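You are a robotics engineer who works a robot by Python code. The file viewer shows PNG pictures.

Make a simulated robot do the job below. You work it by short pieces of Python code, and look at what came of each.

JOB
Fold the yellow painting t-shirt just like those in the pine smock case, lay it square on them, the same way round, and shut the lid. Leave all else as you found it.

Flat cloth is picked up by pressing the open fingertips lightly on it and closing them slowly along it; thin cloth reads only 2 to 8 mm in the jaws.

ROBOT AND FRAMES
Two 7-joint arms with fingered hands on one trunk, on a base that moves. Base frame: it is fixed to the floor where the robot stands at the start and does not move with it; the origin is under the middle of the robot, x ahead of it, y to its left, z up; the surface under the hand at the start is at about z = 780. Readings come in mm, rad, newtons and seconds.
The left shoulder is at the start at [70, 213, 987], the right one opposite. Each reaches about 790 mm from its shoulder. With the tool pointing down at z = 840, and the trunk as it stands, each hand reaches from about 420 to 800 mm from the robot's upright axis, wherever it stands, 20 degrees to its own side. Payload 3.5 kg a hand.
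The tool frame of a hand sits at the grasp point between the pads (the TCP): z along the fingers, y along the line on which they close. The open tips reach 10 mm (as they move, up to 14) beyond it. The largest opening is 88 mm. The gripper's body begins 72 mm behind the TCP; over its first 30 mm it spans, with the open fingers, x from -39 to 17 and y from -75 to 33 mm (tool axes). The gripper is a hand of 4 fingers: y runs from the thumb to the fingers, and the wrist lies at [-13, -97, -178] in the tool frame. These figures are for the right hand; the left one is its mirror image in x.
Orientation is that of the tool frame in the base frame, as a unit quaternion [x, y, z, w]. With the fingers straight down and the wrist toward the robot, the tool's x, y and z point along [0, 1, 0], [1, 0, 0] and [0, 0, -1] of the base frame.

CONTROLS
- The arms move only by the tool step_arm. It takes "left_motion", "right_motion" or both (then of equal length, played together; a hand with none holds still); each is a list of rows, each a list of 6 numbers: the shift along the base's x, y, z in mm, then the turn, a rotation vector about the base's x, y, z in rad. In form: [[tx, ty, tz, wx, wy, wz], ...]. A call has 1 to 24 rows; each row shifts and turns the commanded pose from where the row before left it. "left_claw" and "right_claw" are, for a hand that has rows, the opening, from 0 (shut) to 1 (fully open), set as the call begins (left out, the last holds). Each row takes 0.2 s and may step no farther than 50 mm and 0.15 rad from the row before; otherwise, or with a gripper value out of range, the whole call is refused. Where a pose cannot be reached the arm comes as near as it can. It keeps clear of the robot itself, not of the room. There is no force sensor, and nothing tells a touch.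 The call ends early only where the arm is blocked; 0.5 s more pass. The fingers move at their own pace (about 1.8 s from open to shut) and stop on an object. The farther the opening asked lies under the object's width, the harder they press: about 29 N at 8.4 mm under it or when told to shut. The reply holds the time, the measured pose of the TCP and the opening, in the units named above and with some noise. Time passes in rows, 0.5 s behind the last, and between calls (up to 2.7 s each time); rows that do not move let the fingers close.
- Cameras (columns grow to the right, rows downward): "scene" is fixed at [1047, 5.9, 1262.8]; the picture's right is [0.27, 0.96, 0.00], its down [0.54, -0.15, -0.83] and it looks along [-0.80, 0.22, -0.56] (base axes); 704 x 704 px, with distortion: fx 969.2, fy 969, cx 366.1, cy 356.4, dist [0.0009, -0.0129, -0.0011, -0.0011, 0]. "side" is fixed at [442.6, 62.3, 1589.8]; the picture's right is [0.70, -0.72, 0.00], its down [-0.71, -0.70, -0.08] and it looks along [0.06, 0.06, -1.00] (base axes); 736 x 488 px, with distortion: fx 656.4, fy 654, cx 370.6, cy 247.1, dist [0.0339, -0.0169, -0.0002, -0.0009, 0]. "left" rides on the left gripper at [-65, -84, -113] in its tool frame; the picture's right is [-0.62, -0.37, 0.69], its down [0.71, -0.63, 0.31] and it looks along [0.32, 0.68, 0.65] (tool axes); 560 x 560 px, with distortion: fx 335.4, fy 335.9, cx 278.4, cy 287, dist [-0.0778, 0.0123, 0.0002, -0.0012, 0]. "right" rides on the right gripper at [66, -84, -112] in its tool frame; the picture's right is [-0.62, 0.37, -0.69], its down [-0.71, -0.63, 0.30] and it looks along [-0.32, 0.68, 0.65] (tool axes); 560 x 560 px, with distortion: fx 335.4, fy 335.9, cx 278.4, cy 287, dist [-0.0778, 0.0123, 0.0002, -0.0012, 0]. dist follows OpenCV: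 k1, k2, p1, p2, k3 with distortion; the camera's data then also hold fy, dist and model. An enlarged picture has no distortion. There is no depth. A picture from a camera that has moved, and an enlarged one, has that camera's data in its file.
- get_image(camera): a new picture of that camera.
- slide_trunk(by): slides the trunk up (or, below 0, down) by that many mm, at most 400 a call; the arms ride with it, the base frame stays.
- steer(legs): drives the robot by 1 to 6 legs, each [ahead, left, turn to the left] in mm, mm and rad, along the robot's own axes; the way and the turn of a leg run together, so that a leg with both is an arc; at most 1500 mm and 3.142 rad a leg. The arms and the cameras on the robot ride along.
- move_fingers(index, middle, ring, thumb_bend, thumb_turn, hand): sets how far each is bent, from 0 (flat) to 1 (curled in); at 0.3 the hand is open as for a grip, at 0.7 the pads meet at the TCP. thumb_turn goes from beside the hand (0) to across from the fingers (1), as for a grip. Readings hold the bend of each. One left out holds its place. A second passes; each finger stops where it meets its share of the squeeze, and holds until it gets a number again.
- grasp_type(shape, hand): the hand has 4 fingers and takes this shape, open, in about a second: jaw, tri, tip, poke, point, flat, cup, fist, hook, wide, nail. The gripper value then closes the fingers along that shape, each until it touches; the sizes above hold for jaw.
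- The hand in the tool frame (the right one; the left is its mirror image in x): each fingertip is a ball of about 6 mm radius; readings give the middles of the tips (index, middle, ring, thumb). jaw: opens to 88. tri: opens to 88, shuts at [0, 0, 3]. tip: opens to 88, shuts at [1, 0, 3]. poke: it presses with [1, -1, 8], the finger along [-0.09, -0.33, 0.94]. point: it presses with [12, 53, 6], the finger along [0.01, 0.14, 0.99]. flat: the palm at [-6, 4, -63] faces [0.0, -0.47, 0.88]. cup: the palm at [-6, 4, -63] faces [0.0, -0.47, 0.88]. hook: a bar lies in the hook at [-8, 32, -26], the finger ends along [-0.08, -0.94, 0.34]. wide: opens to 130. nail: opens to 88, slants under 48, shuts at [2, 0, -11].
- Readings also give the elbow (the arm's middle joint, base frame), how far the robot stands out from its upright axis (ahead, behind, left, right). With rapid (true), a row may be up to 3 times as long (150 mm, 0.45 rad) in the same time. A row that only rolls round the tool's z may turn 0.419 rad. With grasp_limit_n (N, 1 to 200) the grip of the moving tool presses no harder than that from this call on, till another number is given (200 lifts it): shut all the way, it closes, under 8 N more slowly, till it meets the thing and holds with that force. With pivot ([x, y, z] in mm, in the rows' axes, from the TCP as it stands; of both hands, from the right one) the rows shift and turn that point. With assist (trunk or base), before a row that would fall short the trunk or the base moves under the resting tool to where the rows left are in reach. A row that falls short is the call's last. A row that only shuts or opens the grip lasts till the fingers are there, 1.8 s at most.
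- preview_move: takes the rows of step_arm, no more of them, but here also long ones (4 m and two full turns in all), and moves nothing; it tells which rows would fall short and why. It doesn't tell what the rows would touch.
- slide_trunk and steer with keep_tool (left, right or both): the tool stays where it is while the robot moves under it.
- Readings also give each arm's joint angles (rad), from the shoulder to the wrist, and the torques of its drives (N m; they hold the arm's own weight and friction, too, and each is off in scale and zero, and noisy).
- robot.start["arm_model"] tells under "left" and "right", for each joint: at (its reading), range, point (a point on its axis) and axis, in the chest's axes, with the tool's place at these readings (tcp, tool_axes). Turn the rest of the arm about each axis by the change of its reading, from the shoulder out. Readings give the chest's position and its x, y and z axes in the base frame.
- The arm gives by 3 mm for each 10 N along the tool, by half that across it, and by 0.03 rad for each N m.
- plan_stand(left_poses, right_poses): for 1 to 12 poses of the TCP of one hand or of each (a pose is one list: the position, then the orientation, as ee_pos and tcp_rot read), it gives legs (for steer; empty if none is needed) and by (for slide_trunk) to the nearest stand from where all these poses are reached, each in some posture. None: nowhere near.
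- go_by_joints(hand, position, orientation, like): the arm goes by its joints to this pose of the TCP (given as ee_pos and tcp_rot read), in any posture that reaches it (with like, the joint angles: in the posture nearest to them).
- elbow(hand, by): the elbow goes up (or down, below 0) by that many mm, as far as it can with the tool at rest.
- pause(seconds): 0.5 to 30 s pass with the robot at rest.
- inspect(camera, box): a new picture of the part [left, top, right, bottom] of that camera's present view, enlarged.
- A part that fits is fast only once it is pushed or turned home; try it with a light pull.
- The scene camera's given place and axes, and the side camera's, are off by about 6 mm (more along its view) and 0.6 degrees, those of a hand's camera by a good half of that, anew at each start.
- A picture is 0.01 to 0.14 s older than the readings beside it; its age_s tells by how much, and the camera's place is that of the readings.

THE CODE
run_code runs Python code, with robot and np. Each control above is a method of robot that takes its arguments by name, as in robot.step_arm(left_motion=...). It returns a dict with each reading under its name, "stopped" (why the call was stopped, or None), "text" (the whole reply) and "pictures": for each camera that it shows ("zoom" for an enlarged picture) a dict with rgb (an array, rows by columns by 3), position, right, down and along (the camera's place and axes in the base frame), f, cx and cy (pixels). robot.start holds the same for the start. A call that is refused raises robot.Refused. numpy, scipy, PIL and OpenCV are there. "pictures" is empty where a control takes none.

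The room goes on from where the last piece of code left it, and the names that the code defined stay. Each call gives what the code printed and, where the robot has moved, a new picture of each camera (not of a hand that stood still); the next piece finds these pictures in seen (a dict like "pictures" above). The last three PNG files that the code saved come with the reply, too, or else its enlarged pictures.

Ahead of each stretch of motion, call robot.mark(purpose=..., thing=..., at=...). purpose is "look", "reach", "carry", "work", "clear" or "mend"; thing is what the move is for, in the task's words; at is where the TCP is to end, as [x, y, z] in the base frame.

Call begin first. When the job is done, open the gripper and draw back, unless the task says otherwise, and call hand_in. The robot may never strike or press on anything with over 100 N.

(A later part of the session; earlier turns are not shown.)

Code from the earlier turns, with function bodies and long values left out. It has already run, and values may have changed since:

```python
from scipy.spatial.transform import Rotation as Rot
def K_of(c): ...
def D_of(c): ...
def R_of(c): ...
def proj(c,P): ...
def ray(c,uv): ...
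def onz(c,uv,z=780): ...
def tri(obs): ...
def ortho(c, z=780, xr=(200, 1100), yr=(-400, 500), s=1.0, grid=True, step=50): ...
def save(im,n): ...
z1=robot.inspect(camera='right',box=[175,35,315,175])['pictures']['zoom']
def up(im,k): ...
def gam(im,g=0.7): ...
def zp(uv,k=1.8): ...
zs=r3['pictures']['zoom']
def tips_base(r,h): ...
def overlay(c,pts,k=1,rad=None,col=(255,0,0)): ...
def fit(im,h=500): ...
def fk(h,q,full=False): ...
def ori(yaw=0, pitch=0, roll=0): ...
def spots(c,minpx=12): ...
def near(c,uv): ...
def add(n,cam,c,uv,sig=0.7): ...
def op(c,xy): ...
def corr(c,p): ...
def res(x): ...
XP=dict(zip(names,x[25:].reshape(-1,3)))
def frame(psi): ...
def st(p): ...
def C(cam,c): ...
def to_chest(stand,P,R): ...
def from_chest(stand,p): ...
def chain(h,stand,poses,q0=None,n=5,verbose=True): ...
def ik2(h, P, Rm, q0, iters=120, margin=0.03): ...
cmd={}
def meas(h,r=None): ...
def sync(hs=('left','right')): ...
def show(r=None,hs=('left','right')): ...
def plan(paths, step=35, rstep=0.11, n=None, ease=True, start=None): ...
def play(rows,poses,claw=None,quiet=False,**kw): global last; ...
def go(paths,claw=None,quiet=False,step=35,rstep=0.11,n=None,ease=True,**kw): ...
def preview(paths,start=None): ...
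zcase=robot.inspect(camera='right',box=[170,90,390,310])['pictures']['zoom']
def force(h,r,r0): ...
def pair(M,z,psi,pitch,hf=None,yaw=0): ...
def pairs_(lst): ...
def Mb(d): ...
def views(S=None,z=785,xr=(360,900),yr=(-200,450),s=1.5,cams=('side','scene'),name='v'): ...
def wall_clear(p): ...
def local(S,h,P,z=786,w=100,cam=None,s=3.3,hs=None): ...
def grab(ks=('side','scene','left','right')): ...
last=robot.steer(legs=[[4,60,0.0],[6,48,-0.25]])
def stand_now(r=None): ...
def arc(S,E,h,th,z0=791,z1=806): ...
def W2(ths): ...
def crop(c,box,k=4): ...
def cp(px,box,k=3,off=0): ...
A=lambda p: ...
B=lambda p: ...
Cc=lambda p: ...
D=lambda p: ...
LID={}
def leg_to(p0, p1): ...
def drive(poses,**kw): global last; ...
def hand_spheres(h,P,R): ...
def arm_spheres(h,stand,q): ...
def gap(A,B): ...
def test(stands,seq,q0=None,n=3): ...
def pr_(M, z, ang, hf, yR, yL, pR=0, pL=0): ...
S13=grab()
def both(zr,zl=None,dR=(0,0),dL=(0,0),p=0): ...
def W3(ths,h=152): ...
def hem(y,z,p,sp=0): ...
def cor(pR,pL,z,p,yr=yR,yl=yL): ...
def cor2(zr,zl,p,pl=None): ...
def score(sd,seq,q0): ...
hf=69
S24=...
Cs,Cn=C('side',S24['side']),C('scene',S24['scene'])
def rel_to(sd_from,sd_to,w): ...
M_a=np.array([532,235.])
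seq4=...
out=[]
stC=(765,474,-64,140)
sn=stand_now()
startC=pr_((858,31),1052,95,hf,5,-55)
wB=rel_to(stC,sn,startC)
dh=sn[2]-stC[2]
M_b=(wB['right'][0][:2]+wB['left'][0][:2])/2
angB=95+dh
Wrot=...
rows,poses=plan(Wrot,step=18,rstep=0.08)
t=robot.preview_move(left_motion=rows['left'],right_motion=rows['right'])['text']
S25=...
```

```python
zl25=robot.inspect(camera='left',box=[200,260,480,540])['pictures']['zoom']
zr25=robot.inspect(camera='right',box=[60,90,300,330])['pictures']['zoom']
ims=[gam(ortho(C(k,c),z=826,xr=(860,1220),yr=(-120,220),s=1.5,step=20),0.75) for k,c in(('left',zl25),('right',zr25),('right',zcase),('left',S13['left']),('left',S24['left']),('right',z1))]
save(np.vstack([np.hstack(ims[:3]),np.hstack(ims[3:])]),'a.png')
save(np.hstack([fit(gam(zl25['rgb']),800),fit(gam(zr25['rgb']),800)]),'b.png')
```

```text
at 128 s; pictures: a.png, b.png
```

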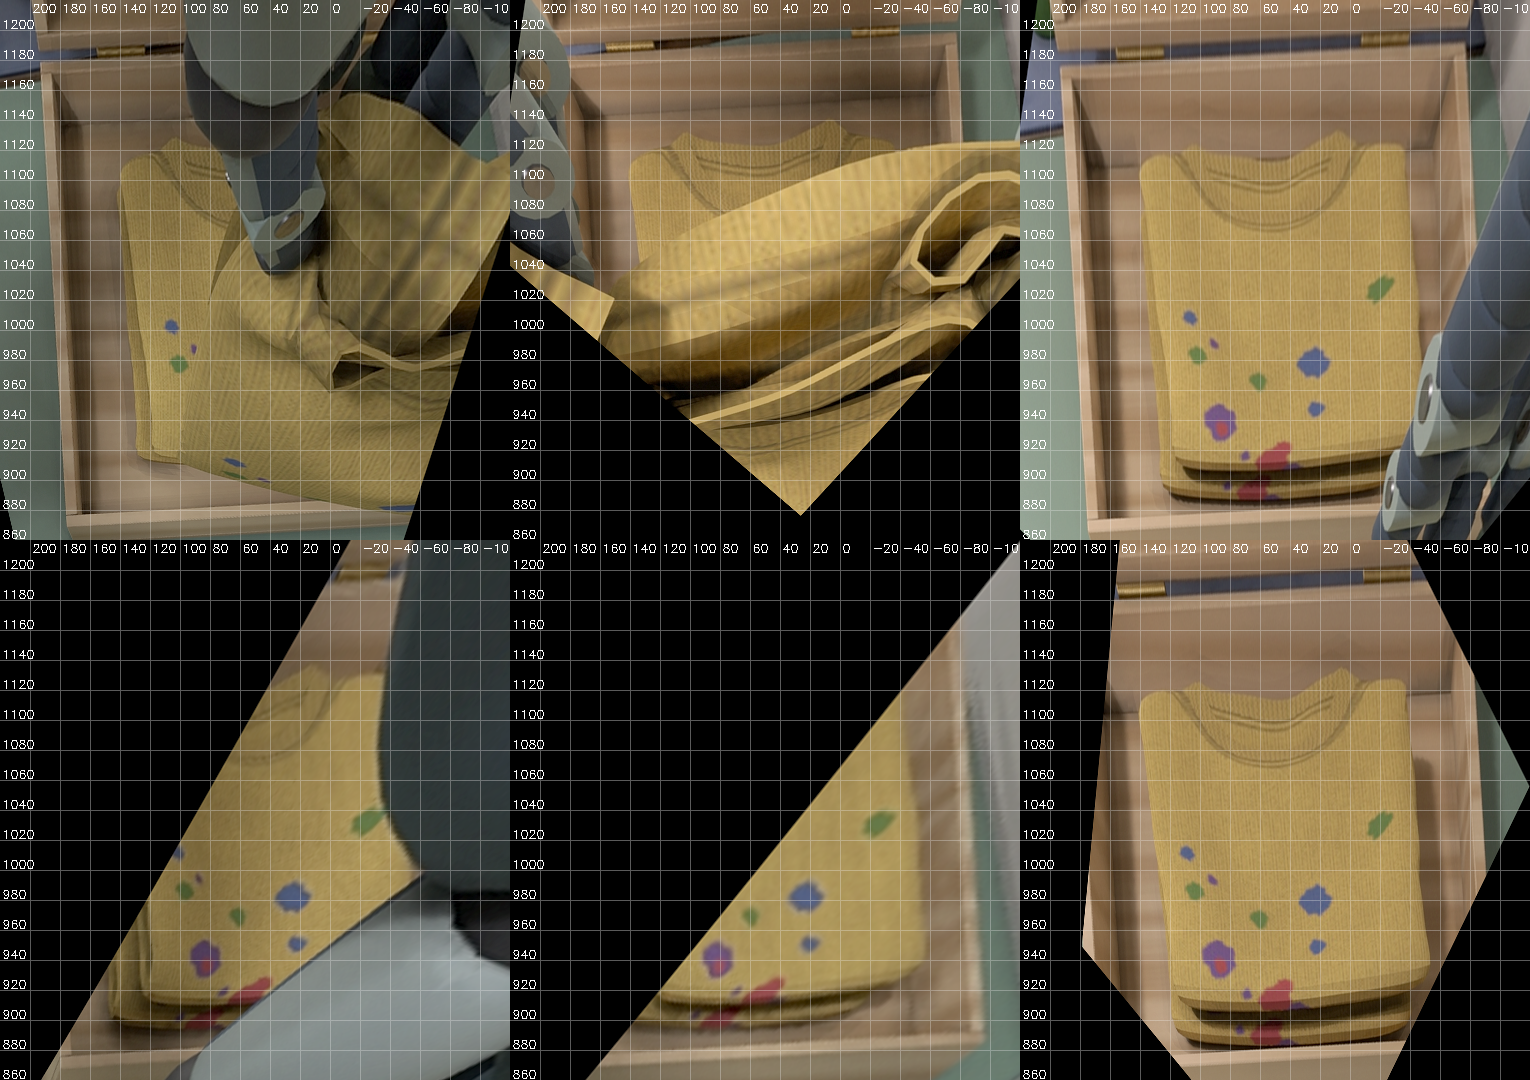

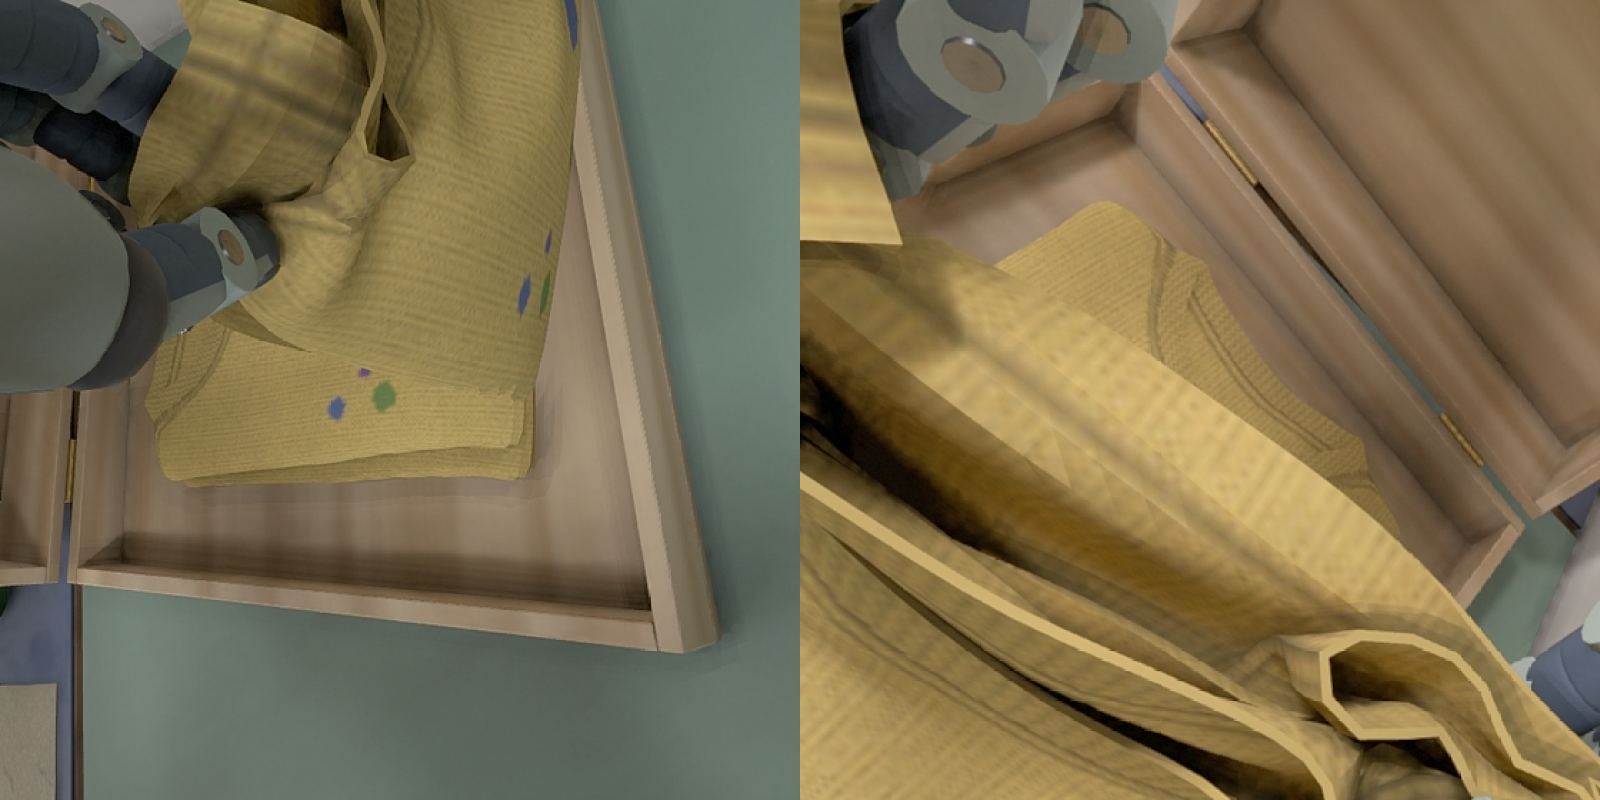

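```python
def lay(x,z,yr,yl,p=0,hf_=69,dy=0): return pr_((x,35+(x-915)*0.085+dy),z,95,hf_,yr,yl,p,p)
part1=[lay(866,1012,7,-53),lay(886,992,9,-50),lay(928,977,12,-46)]
part2=[lay(958,950,14,-42),lay(1008,903,16,-38),lay(1045,870,17,-35),lay(1075,853,18,-33),lay(1092,848,18,-32)]
preview(pairs_(part1+part2+[lay(1135,846,12,-35,4)]))
W=pairs_(part1);rows,poses=plan(W,step=14)
t=robot.preview_move(left_motion=rows['left'],right_motion=rows['right'])['text'];print(t)
if t.startswith('every'):
    play(rows,poses)
    S26=grab()
    zz=robot.inspect(camera='side',box=[580,0,736,130])['pictures']['zoom'];save(gam(zz['rgb']),'a.png')
```

```text
every row is in reach
left fingertips at the last pose, as now bent (base frame): [[1143.0, 107.0, 846.0], [1151.0, 119.0, 846.0], [1155.0, 133.0, 849.0], [1134.0, 121.0, 848.0]]
right fingertips at the last pose, as now bent (base frame): [[1153.0, -5.0, 844.0], [1154.0, -21.0, 845.0], [1153.0, -34.0, 847.0], [1139.0, -9.0, 844.0]]
every row is in reach
left fingertips at the last pose, as now bent (base frame): [[933.0, 88.0, 975.0], [943.0, 97.0, 975.0], [950.0, 111.0, 978.0], [927.0, 103.0, 978.0]]
right fingertips at the last pose, as now bent (base frame): [[946.0, -22.0, 974.0], [947.0, -38.0, 975.0], [946.0, -52.0, 977.0], [931.0, -26.0, 975.0]]
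t 131.2 stopped None base [767.4, 476.0, -1.124] chest z 1127.7
  right [932.1 -31.5 976.7] lag [-1.9  1.1 -0.3] [ 0.003 -0.003 -0.001] open 5.5 elbow [588.1, 25.4, 1190.4] q [ 1.83  0.6   1.49  1.54  0.99 -0.41 -1.78]
  left [922.6 105.9 978.7] lag [0.6 1.1 1.7] [ 0.003 -0.001 -0.005] open 11.2 elbow [1000.6, 296.3, 1346.1] q [ 2.46 -0.18  1.19  2.05  1.23 -0.15  0.85]
at 131 s; pictures: scene, right, left, side, a.png
```

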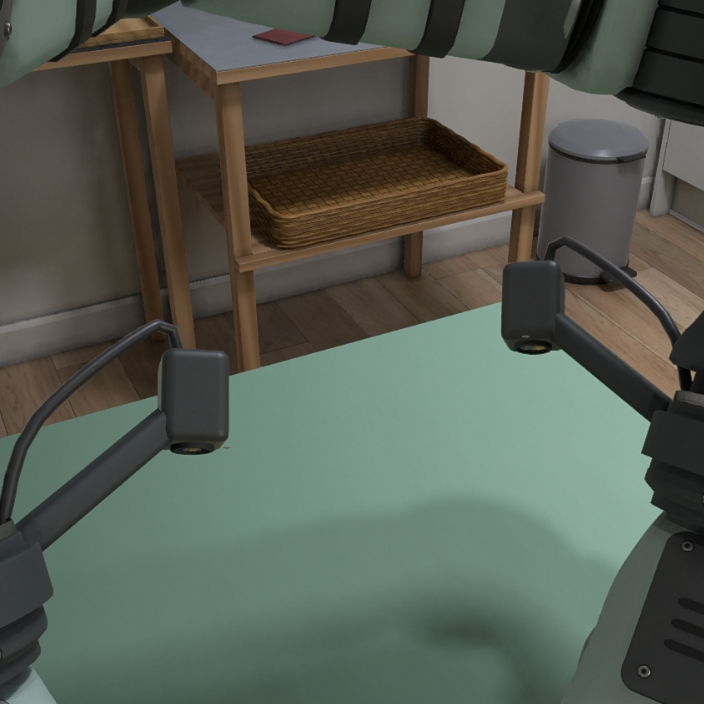

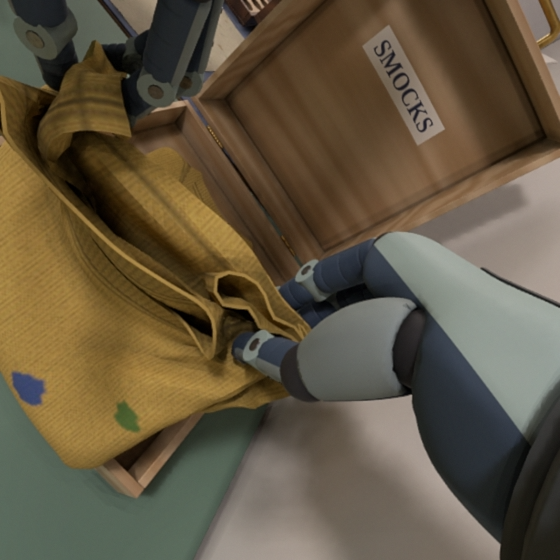

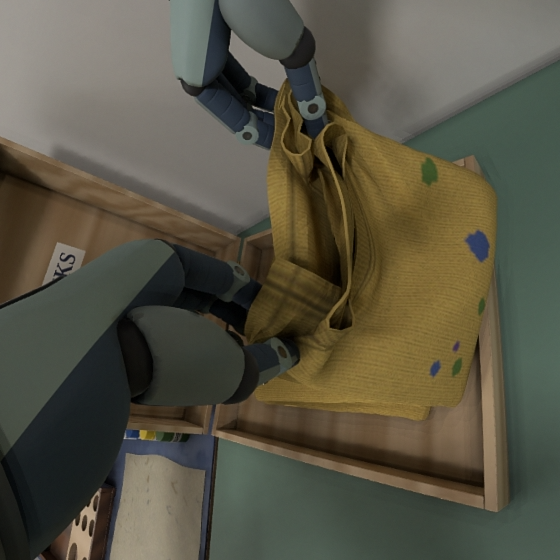

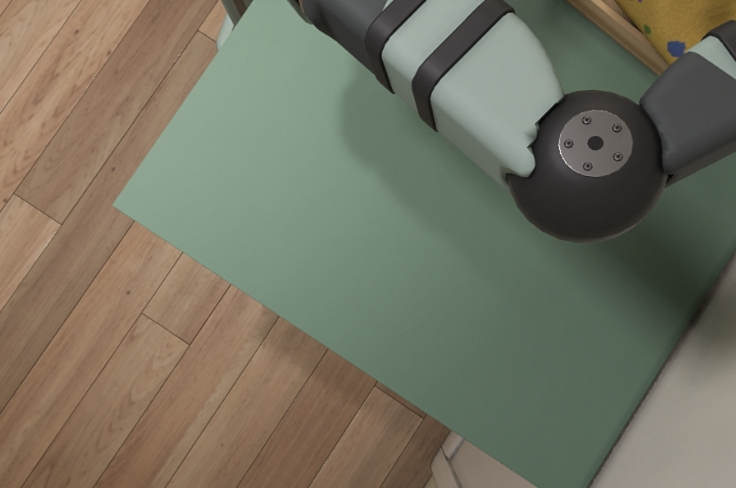

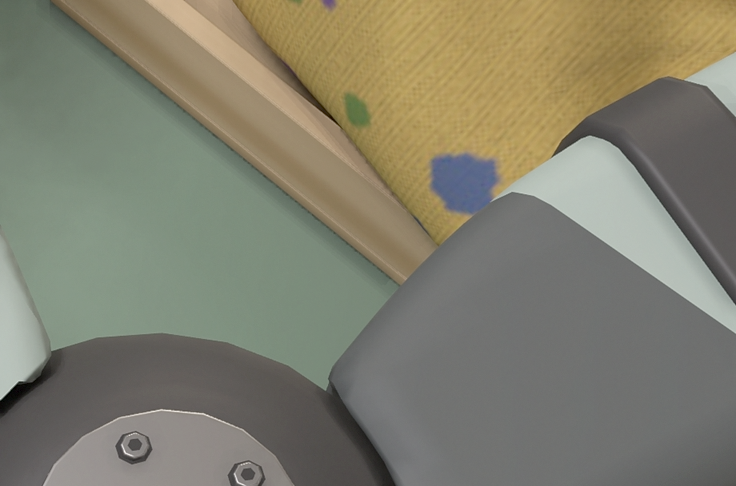

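```python
Lc,Rc,Zc=C('left',S26['left']),C('right',S26['right']),C('side',zz)
print('blueB',*tri([(Lc,(478,246)),(Rc,(28,388)),(Zc,(465,183))]))
print('green',*tri([(Lc,(429,171)),(Rc,(127,416))]))
print('green_m',*tri([(Lc,(482,305)),(Zc,(357,108))]))
print('purp_s',*tri([(Lc,(456,346)),(Zc,(329,2))]))
za=robot.inspect(camera='left',box=[380,330,520,470])['pictures']['zoom'];zb=robot.inspect(camera='right',box=[20,360,180,520])['pictures']['zoom']
save(np.hstack([fit(gam(za['rgb']),700),fit(gam(zb['rgb']),700)]),'a.png')
```

```text
blueB [876.244  10.982 864.725] [1.0, 0.8, 1.2]
green [895.002 -29.154 903.195] [0.2, 0.2]
green_m [876.679  49.689 856.017] [0.7, 0.7]
purp_s [889.537  78.365 865.463] [0.9, 0.9]
at 131 s; pictures: a.png
```

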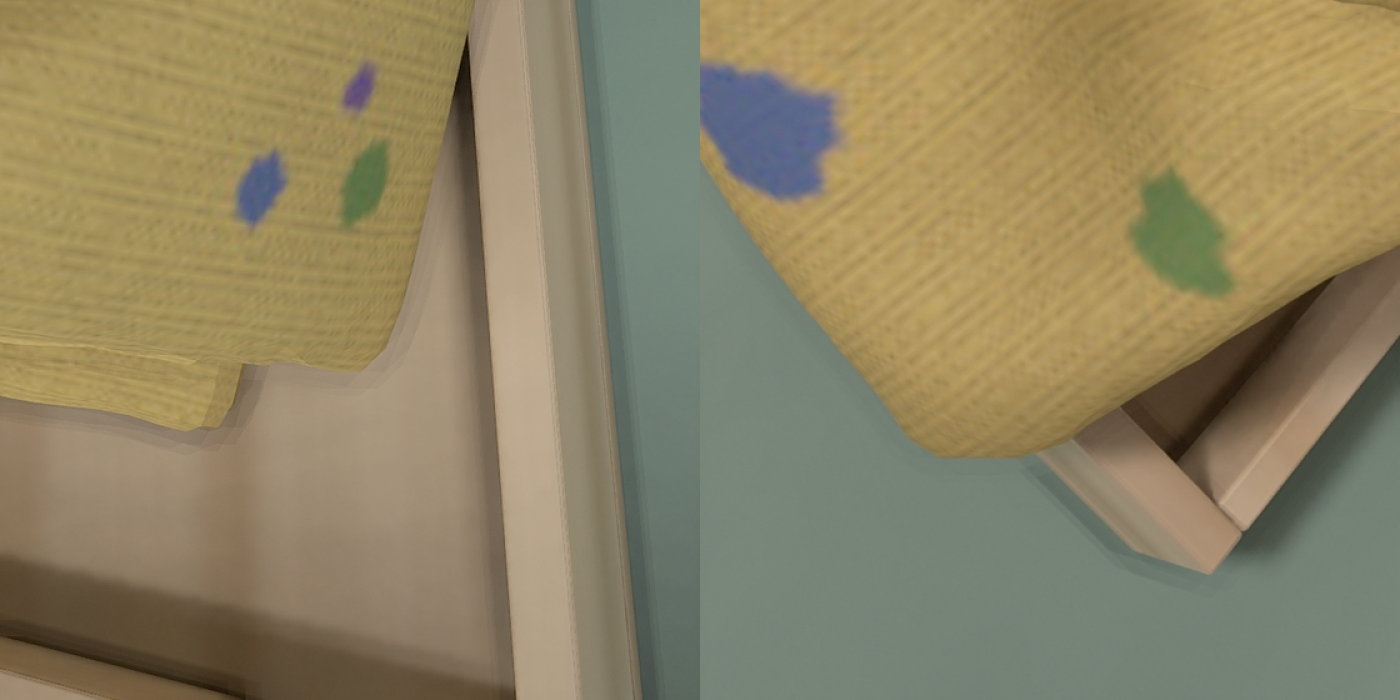

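```python
for n,c,uv in[('L corner',Lc,(455,403)),('R corner',Rc,(77,465)),('R side',Rc,(110,455)),('L belly',Lc,(496,215))]:
    print(n,[onz(c,uv,z).round(0).tolist() for z in(795,810,825,840,855)])
print(Lc['position'],Rc['position'])
# same corners in the free-hanging view
for n,c,uv in[('L corner free',C('left',S25['left']),(402,403)),('R corner free',C('right',S25['right']),(122,421))]:
    print(n,[onz(c,uv,z).round(0).tolist() for z in(880,900,920,940)])
print('free green',*tri([(C('left',S25['left']),(385,189)),(C('right',S25['right']),(146,408))]))
print('free blueB',*tri([(C('left',S25['left']),(415,262)),(C('right',S25['right']),(70,367))]))
```

```text
L corner [[911.0, 112.0, 795.0], [906.0, 113.0, 810.0], [901.0, 113.0, 825.0], [896.0, 113.0, 840.0], [892.0, 114.0, 855.0]]
R corner [[879.0, -56.0, 795.0], [877.0, -53.0, 810.0], [875.0, -49.0, 825.0], [873.0, -46.0, 840.0], [871.0, -42.0, 855.0]]
R side [[900.0, -68.0, 795.0], [896.0, -64.0, 810.0], [893.0, -60.0, 825.0], [890.0, -56.0, 840.0], [887.0, -51.0, 855.0]]
L belly [[879.0, -48.0, 795.0], [876.0, -39.0, 810.0], [873.0, -31.0, 825.0], [870.0, -22.0, 840.0], [867.0, -14.0, 855.0]]
[ 817.993  118.558 1089.179] [ 839.993   14.696 1089.823]
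L corner free [[878.0, 104.0, 880.0], [869.0, 106.0, 900.0], [860.0, 107.0, 920.0], [851.0, 109.0, 940.0]]
R corner free [[846.0, -63.0, 880.0], [841.0, -58.0, 900.0], [837.0, -52.0, 920.0], [832.0, -47.0, 940.0]]
free green [840.531 -47.426 960.42 ] [0.5, 0.5]
free blueB [841.027  -3.042 913.668] [0.4, 0.4]
at 131 s; pictures: none, as the robot has not moved
```

```python
W=pairs_([lay(972,966,14,-42),lay(1012,935,16,-38),lay(1040,902,17,-36)]);rows,poses=plan(W,step=14)
t=robot.preview_move(left_motion=rows['left'],right_motion=rows['right'])['text'];print(t)
if t.startswith('every'):
    play(rows,poses)
    S27=grab()
    zz=robot.inspect(camera='side',box=[580,0,736,130])['pictures']['zoom'];save(gam(zz['rgb']),'a.png')
```

```text
every row is in reach
left fingertips at the last pose, as now bent (base frame): [[1047.0, 100.0, 901.0], [1056.0, 111.0, 901.0], [1060.0, 125.0, 904.0], [1040.0, 114.0, 904.0]]
right fingertips at the last pose, as now bent (base frame): [[1057.0, -12.0, 899.0], [1060.0, -28.0, 900.0], [1060.0, -41.0, 902.0], [1043.0, -17.0, 900.0]]
t 134.8 stopped None base [767.5, 476.0, -1.124] chest z 1128.8
  right [1044.8  -22.2  903.7] lag [-1.2  0.9  1.7] [-0.006  0.002  0.001] open 5.6 elbow [707.8, 40.0, 1157.3] q [ 1.68  0.2   1.39  1.1   0.86 -0.44 -1.9 ]
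  left [1035.5  113.8  903.8] lag [ 1.5 -0.6  1.8] [ 0.001 -0.002 -0.004] open 10.9 elbow [1052.2, 276.6, 1310.7] q [ 2.31 -0.06  0.85  2.14  1.12  0.09  0.94]
at 135 s; pictures: scene, right, left, side, a.png
```

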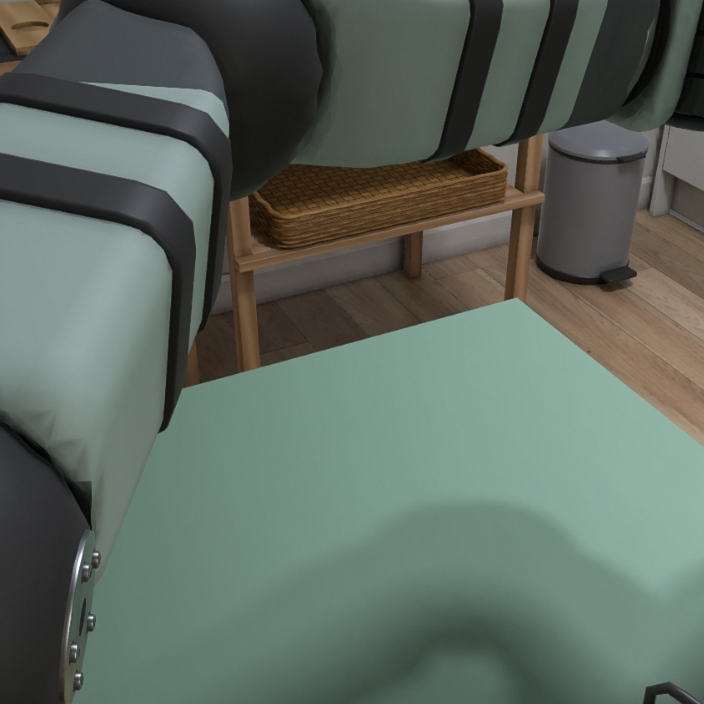

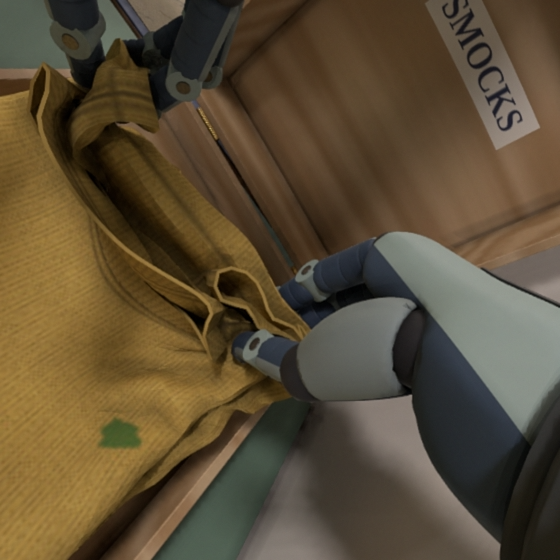

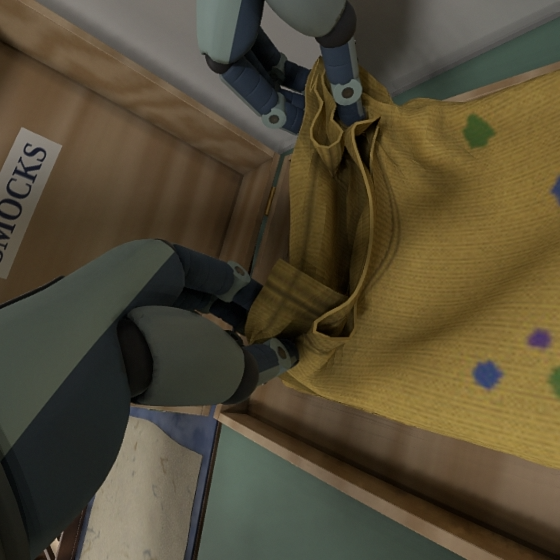

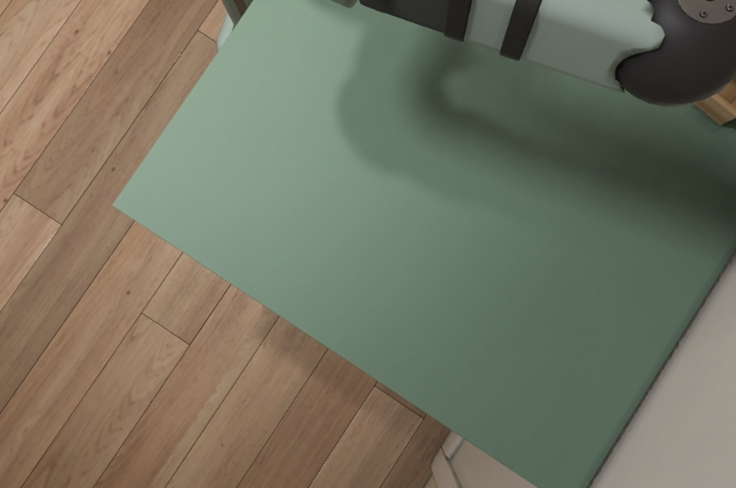

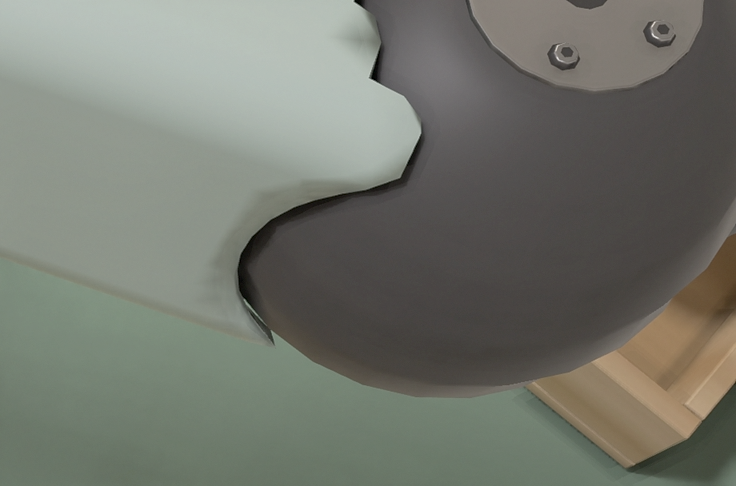

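```python
Lc,Rc=C('left',S27['left']),C('right',S27['right'])
print('green',*tri([(Lc,(478.5,130.5)),(Rc,(120,433))]))
for n,uv in[('blue_s',(487,374)),('purp_s',(539,338))]: print(n,[onz(Lc,uv,z).round(0).tolist() for z in(840,850,860,870)])
print('model green',LID['m_green'].round(0),'blue_s',XP['m_blue_s'].round(0),'purp_s',XP['m_purp_s'].round(0))
save(np.hstack([gam(ortho(c,z=858,xr=(880,1180),yr=(-110,210),s=2,step=20),0.75) for c in(Lc,Rc)]),'a.png')
```

```text
green [989.314 -19.666 865.28 ] [0.5, 0.5]
blue_s [[973.0, 96.0, 840.0], [970.0, 97.0, 850.0], [968.0, 98.0, 860.0], [965.0, 98.0, 870.0]]
purp_s [[955.0, 76.0, 840.0], [954.0, 78.0, 850.0], [952.0, 79.0, 860.0], [951.0, 81.0, 870.0]]
model green [1021.  -18.  830.] blue_s [1002.  107.  831.] purp_s [989.  91. 828.]
at 135 s; pictures: a.png
```

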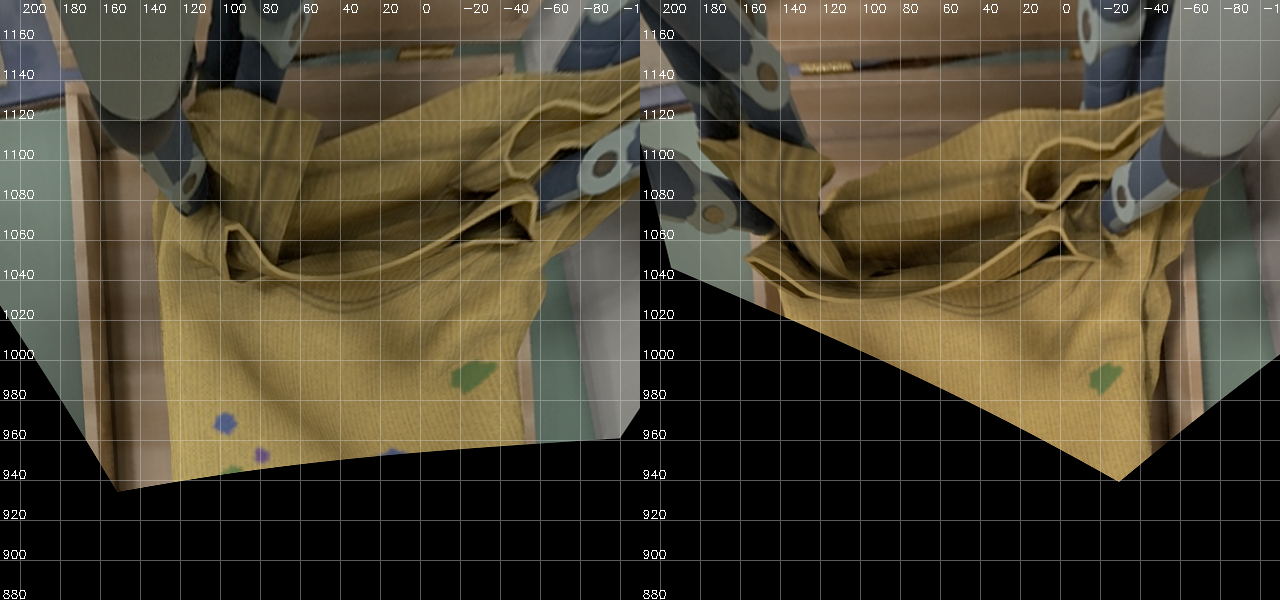

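```python
for pt in(-14,-8,0):
    W=pairs_([lay(1066,876,18,-34,pt*0.4),lay(1084,859,18,-32,pt*0.8),lay(1091,852,18,-31,pt)]);rows,poses=plan(W,step=10)
    t=robot.preview_move(left_motion=rows['left'],right_motion=rows['right'])['text'];print(pt,t)
    if t.startswith('every'): break
PT=pt
if t.startswith('every'):
    play(rows,poses)
    S28=grab()
    Lc,Rc=C('left',S28['left']),C('right',S28['right'])
    save(np.hstack([gam(ortho(c,z=848,xr=(920,1220),yr=(-110,210),s=2,step=20),0.75) for c in(Lc,Rc)]),'a.png')
```

```text
-14 every row is in reach
left fingertips at the last pose, as now bent (base frame): [[1098.0, 106.0, 846.0], [1106.0, 117.0, 846.0], [1111.0, 131.0, 850.0], [1091.0, 119.0, 852.0]]
right fingertips at the last pose, as now bent (base frame): [[1107.0, -8.0, 846.0], [1109.0, -24.0, 848.0], [1111.0, -37.0, 850.0], [1094.0, -13.0, 851.0]]
t 137.4 stopped None base [767.4, 476.0, -1.124] chest z 1128.4
  right [1097.7  -18.7  851.7] lag [ 0.7  0.1 -0.3] [-0.001 -0.003  0.001] open 5.6 elbow [838.6, 137.7, 1118.0] q [ 1.61 -0.4   0.73  0.32  0.66 -0.96 -1.7 ]
  left [1085.4  120.8  853.7] lag [0.4 2.1 1.7] [-0.     0.    -0.001] open 10.9 elbow [1129.0, 288.4, 1276.7] q [2.18 0.18 0.7  2.01 0.93 0.05 0.66]
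at 137 s; pictures: scene, right, left, side, a.png
```

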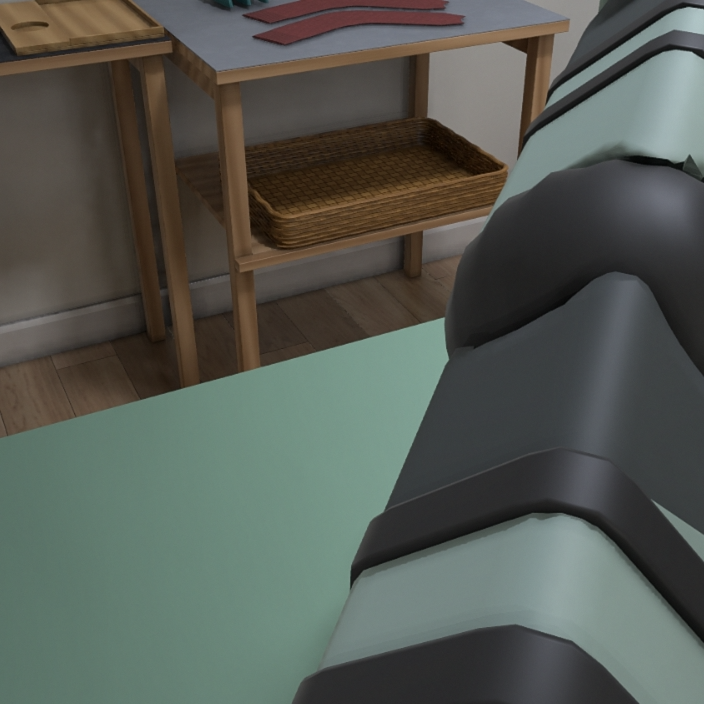

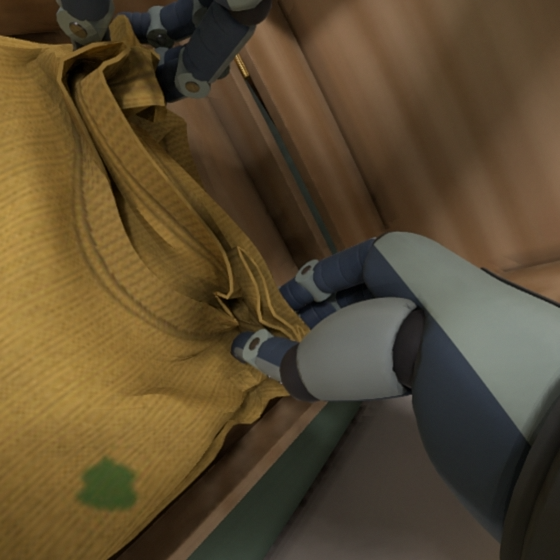

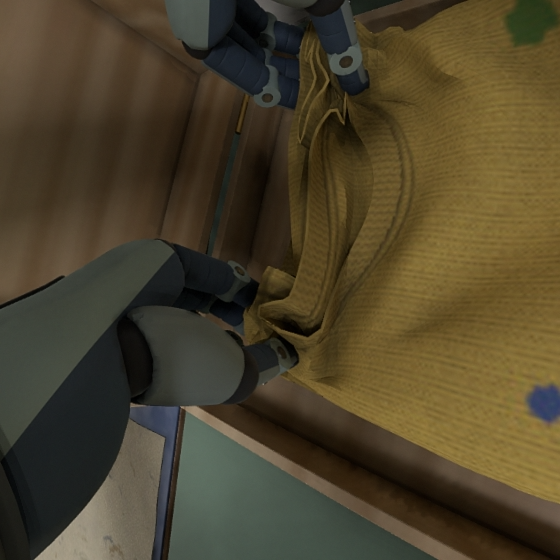

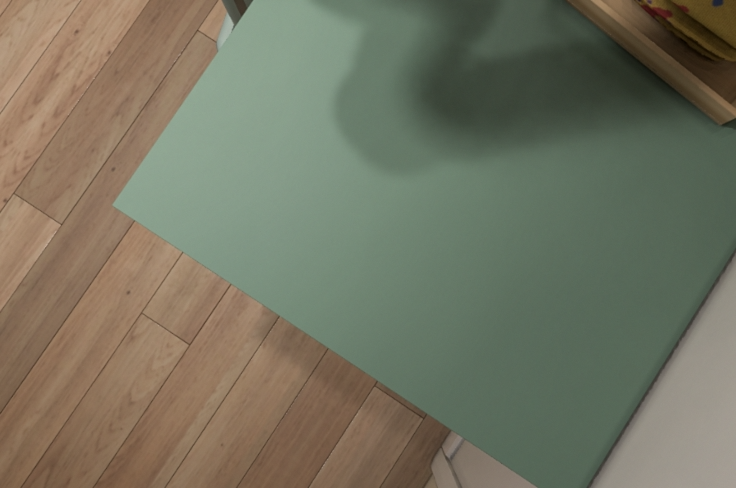

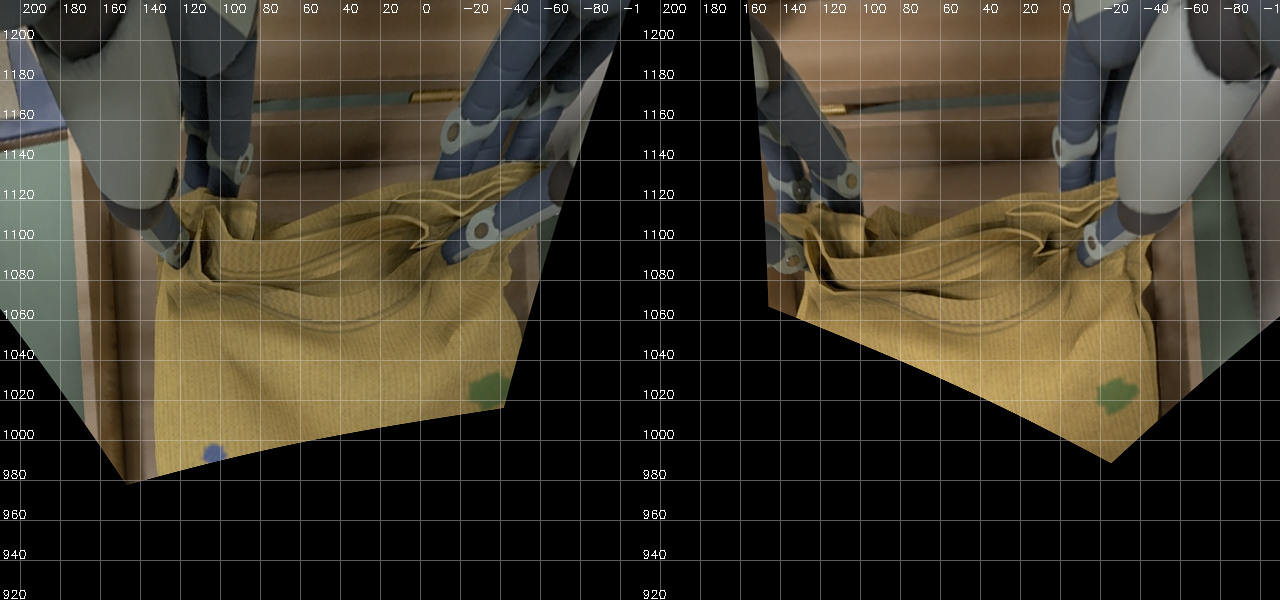

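```python
zz=robot.inspect(camera='side',box=[600,0,736,110])['pictures']['zoom'];save(up(gam(zz['rgb'],0.55),1.5),'b.png')
print('green',*tri([(Lc,(533,20)),(Rc,(108,484))]))
print('blue_s',[onz(Lc,(546,403),z).round(0).tolist() for z in(840,850,860)])
save(np.hstack([gam(ortho(C('side',zz),z=842,xr=(860,1020),yr=(-110,130),s=3,step=20),0.55),gam(ortho(C('side',zs),z=822,xr=(860,1020),yr=(-110,130),s=3,step=20),0.7)]),'a.png')
```

```text
green [1022.555  -21.729  861.795] [0.7, 0.7]
blue_s [[992.0, 104.0, 840.0], [993.0, 103.0, 850.0], [994.0, 102.0, 860.0]]
at 137 s; pictures: b.png, a.png
```

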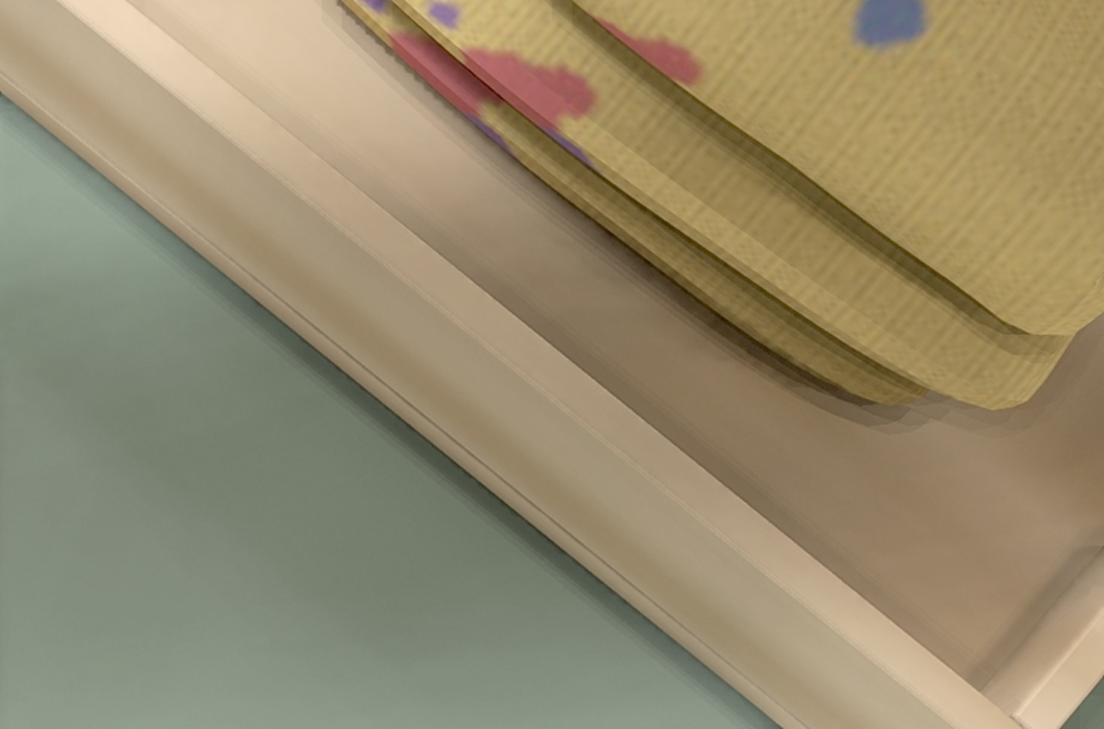

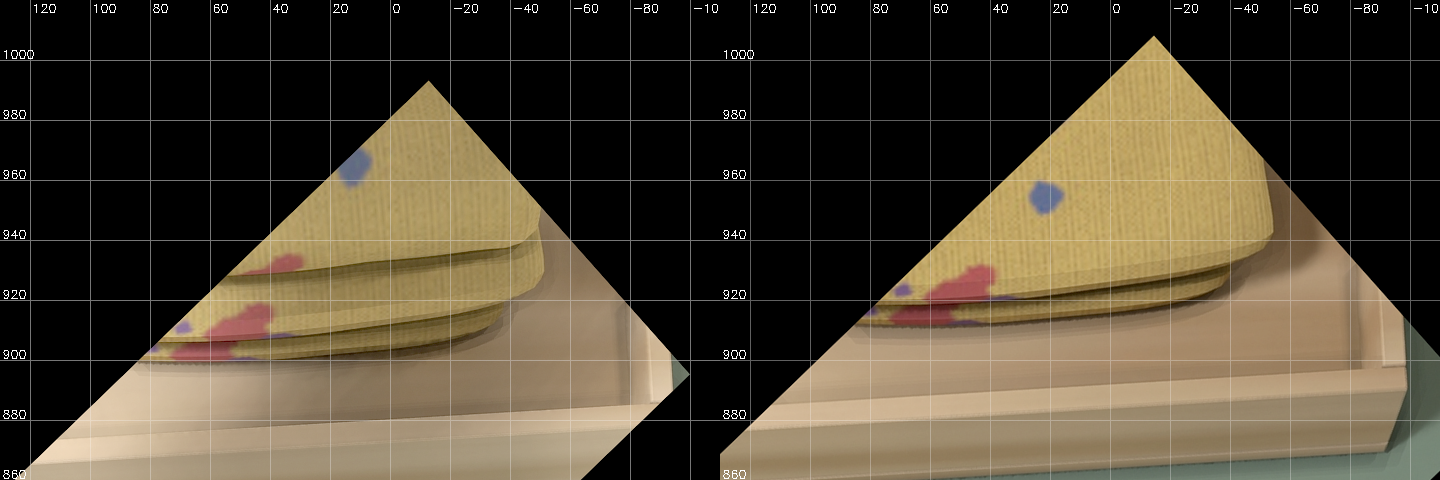

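```python
robot.mark(purpose='clear',thing='folded t-shirt: let go and smooth the shoulders',at=[1146.,-14.,851.])
W=pairs_([lay(1106,852,16,-32,-8),lay(1124,851,14,-33,-1,70),lay(1141,851,12,-35,5,71)]);rows,poses=plan(W,step=7,rstep=0.05)
t=robot.preview_move(left_motion=rows['left'],right_motion=rows['right'])['text'];print(len(rows['left']),t)
if t.startswith('every'):
    play(rows,poses,claw=0.38)
    for h in('left','right'):print(h,tips_base(last,h).round(1).tolist())
    S29=grab()
    Lc,Rc=C('left',S29['left']),C('right',S29['right'])
    save(np.hstack([gam(ortho(c,z=845,xr=(920,1220),yr=(-110,210),s=2,step=20),0.65) for c in(Lc,Rc)]),'a.png')
    zz=robot.inspect(camera='side',box=[600,0,736,110])['pictures']['zoom'];save(gam(zz['rgb'],0.55),'b.png')
```

```text
10 every row is in reach
left fingertips at the last pose, as now bent (base frame): [[1148.0, 110.0, 851.0], [1157.0, 121.0, 851.0], [1161.0, 136.0, 854.0], [1141.0, 124.0, 853.0]]
right fingertips at the last pose, as now bent (base frame): [[1159.0, -6.0, 849.0], [1160.0, -22.0, 850.0], [1159.0, -36.0, 852.0], [1144.0, -9.0, 849.0]]
t 140.4 stopped None base [767.5, 476.0, -1.124] chest z 1128.7
  right [1146.9  -15.7  852. ] lag [-0.3  0.8  1. ] [-0.005 -0.    -0.001] open 33.9 elbow [806.0, 96.0, 1112.4] q [ 1.57 -0.2   1.07  0.58  0.46 -0.63 -1.64]
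  left [1135.4  124.6  851.3] lag [ 0.6 -0.3  0.3] [-0.002 -0.001  0.001] open 33.2 elbow [1109.7, 270.8, 1273.1] q [2.15 0.09 0.59 2.14 1.05 0.43 0.83]
left [[1150.7, 106.9, 849.3], [1159.7, 119.6, 850.6], [1167.4, 130.3, 852.3], [1116.6, 137.8, 845.9]]
right [[1168.1, -6.0, 850.6], [1171.9, -19.8, 850.1], [1174.2, -33.3, 854.6], [1124.8, -21.0, 848.5]]
at 140 s; pictures: scene, right, left, side, a.png, b.png
```

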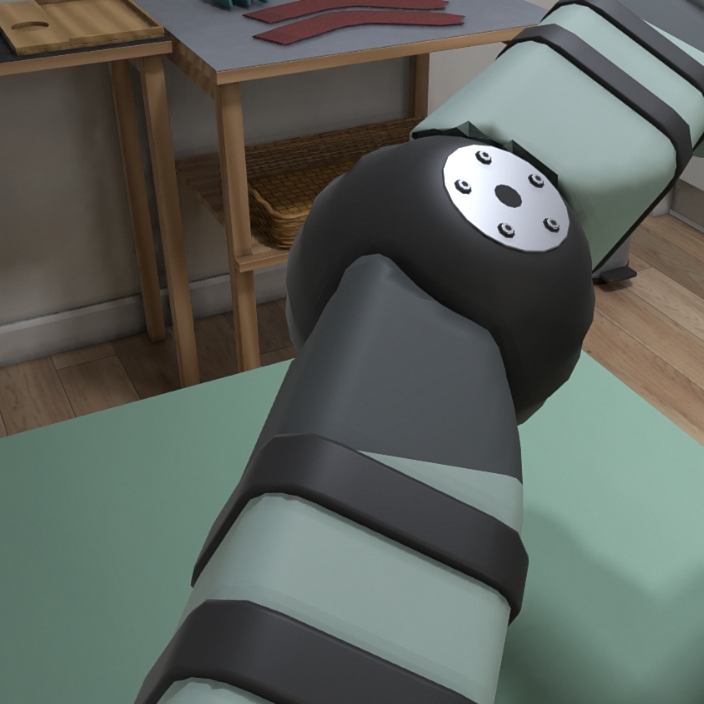

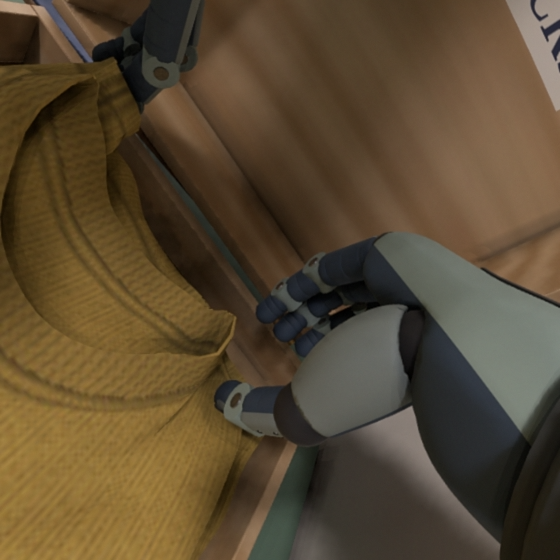

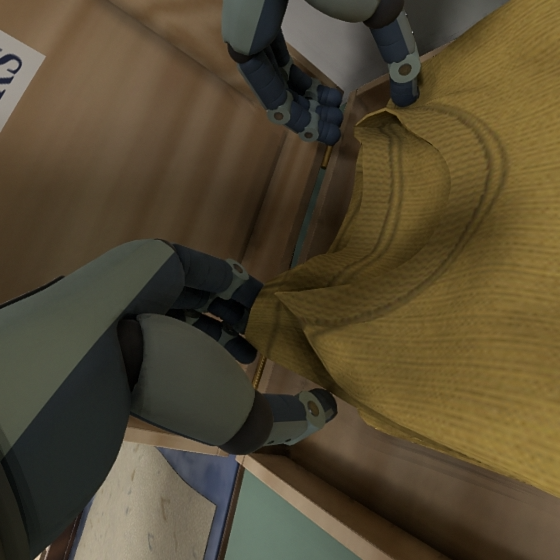

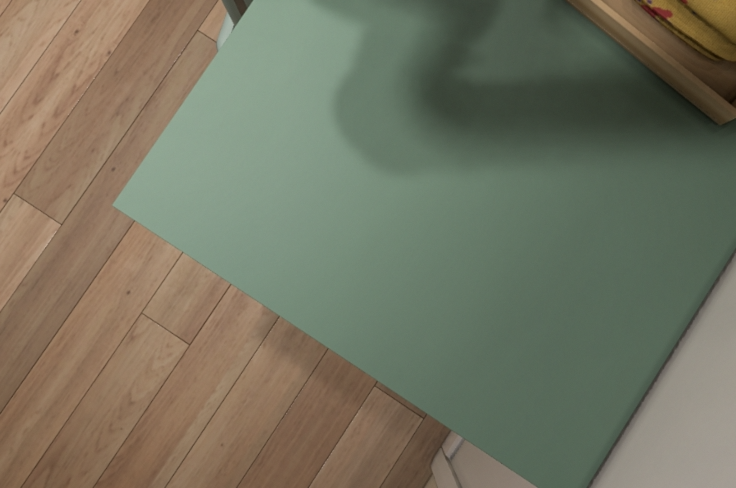

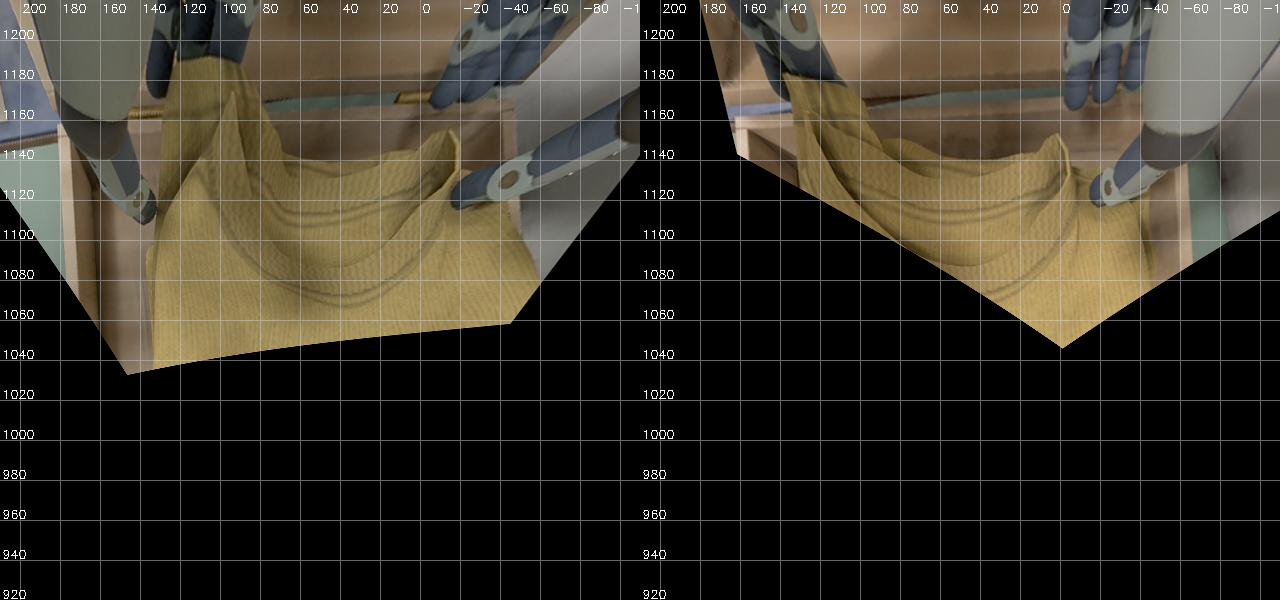

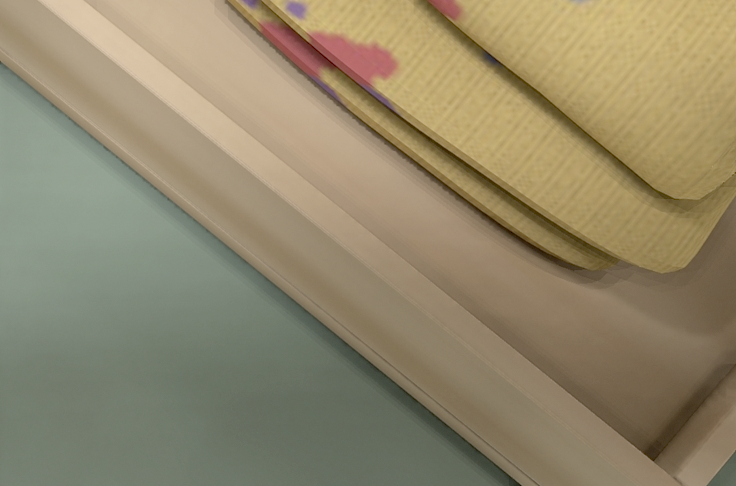

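```python
za=robot.inspect(camera='left',box=[190,240,350,400])['pictures']['zoom'];zb=robot.inspect(camera='right',box=[50,10,210,170])['pictures']['zoom']
save(np.hstack([fit(gam(za['rgb'],0.5),800),fit(gam(zb['rgb'],0.5),800)]),'a.png')
save(gam(ortho(C('side',zz),z=842,xr=(860,1020),yr=(-110,130),s=3,step=20),0.55),'b.png')
```

```text
at 140 s; pictures: a.png, b.png
```

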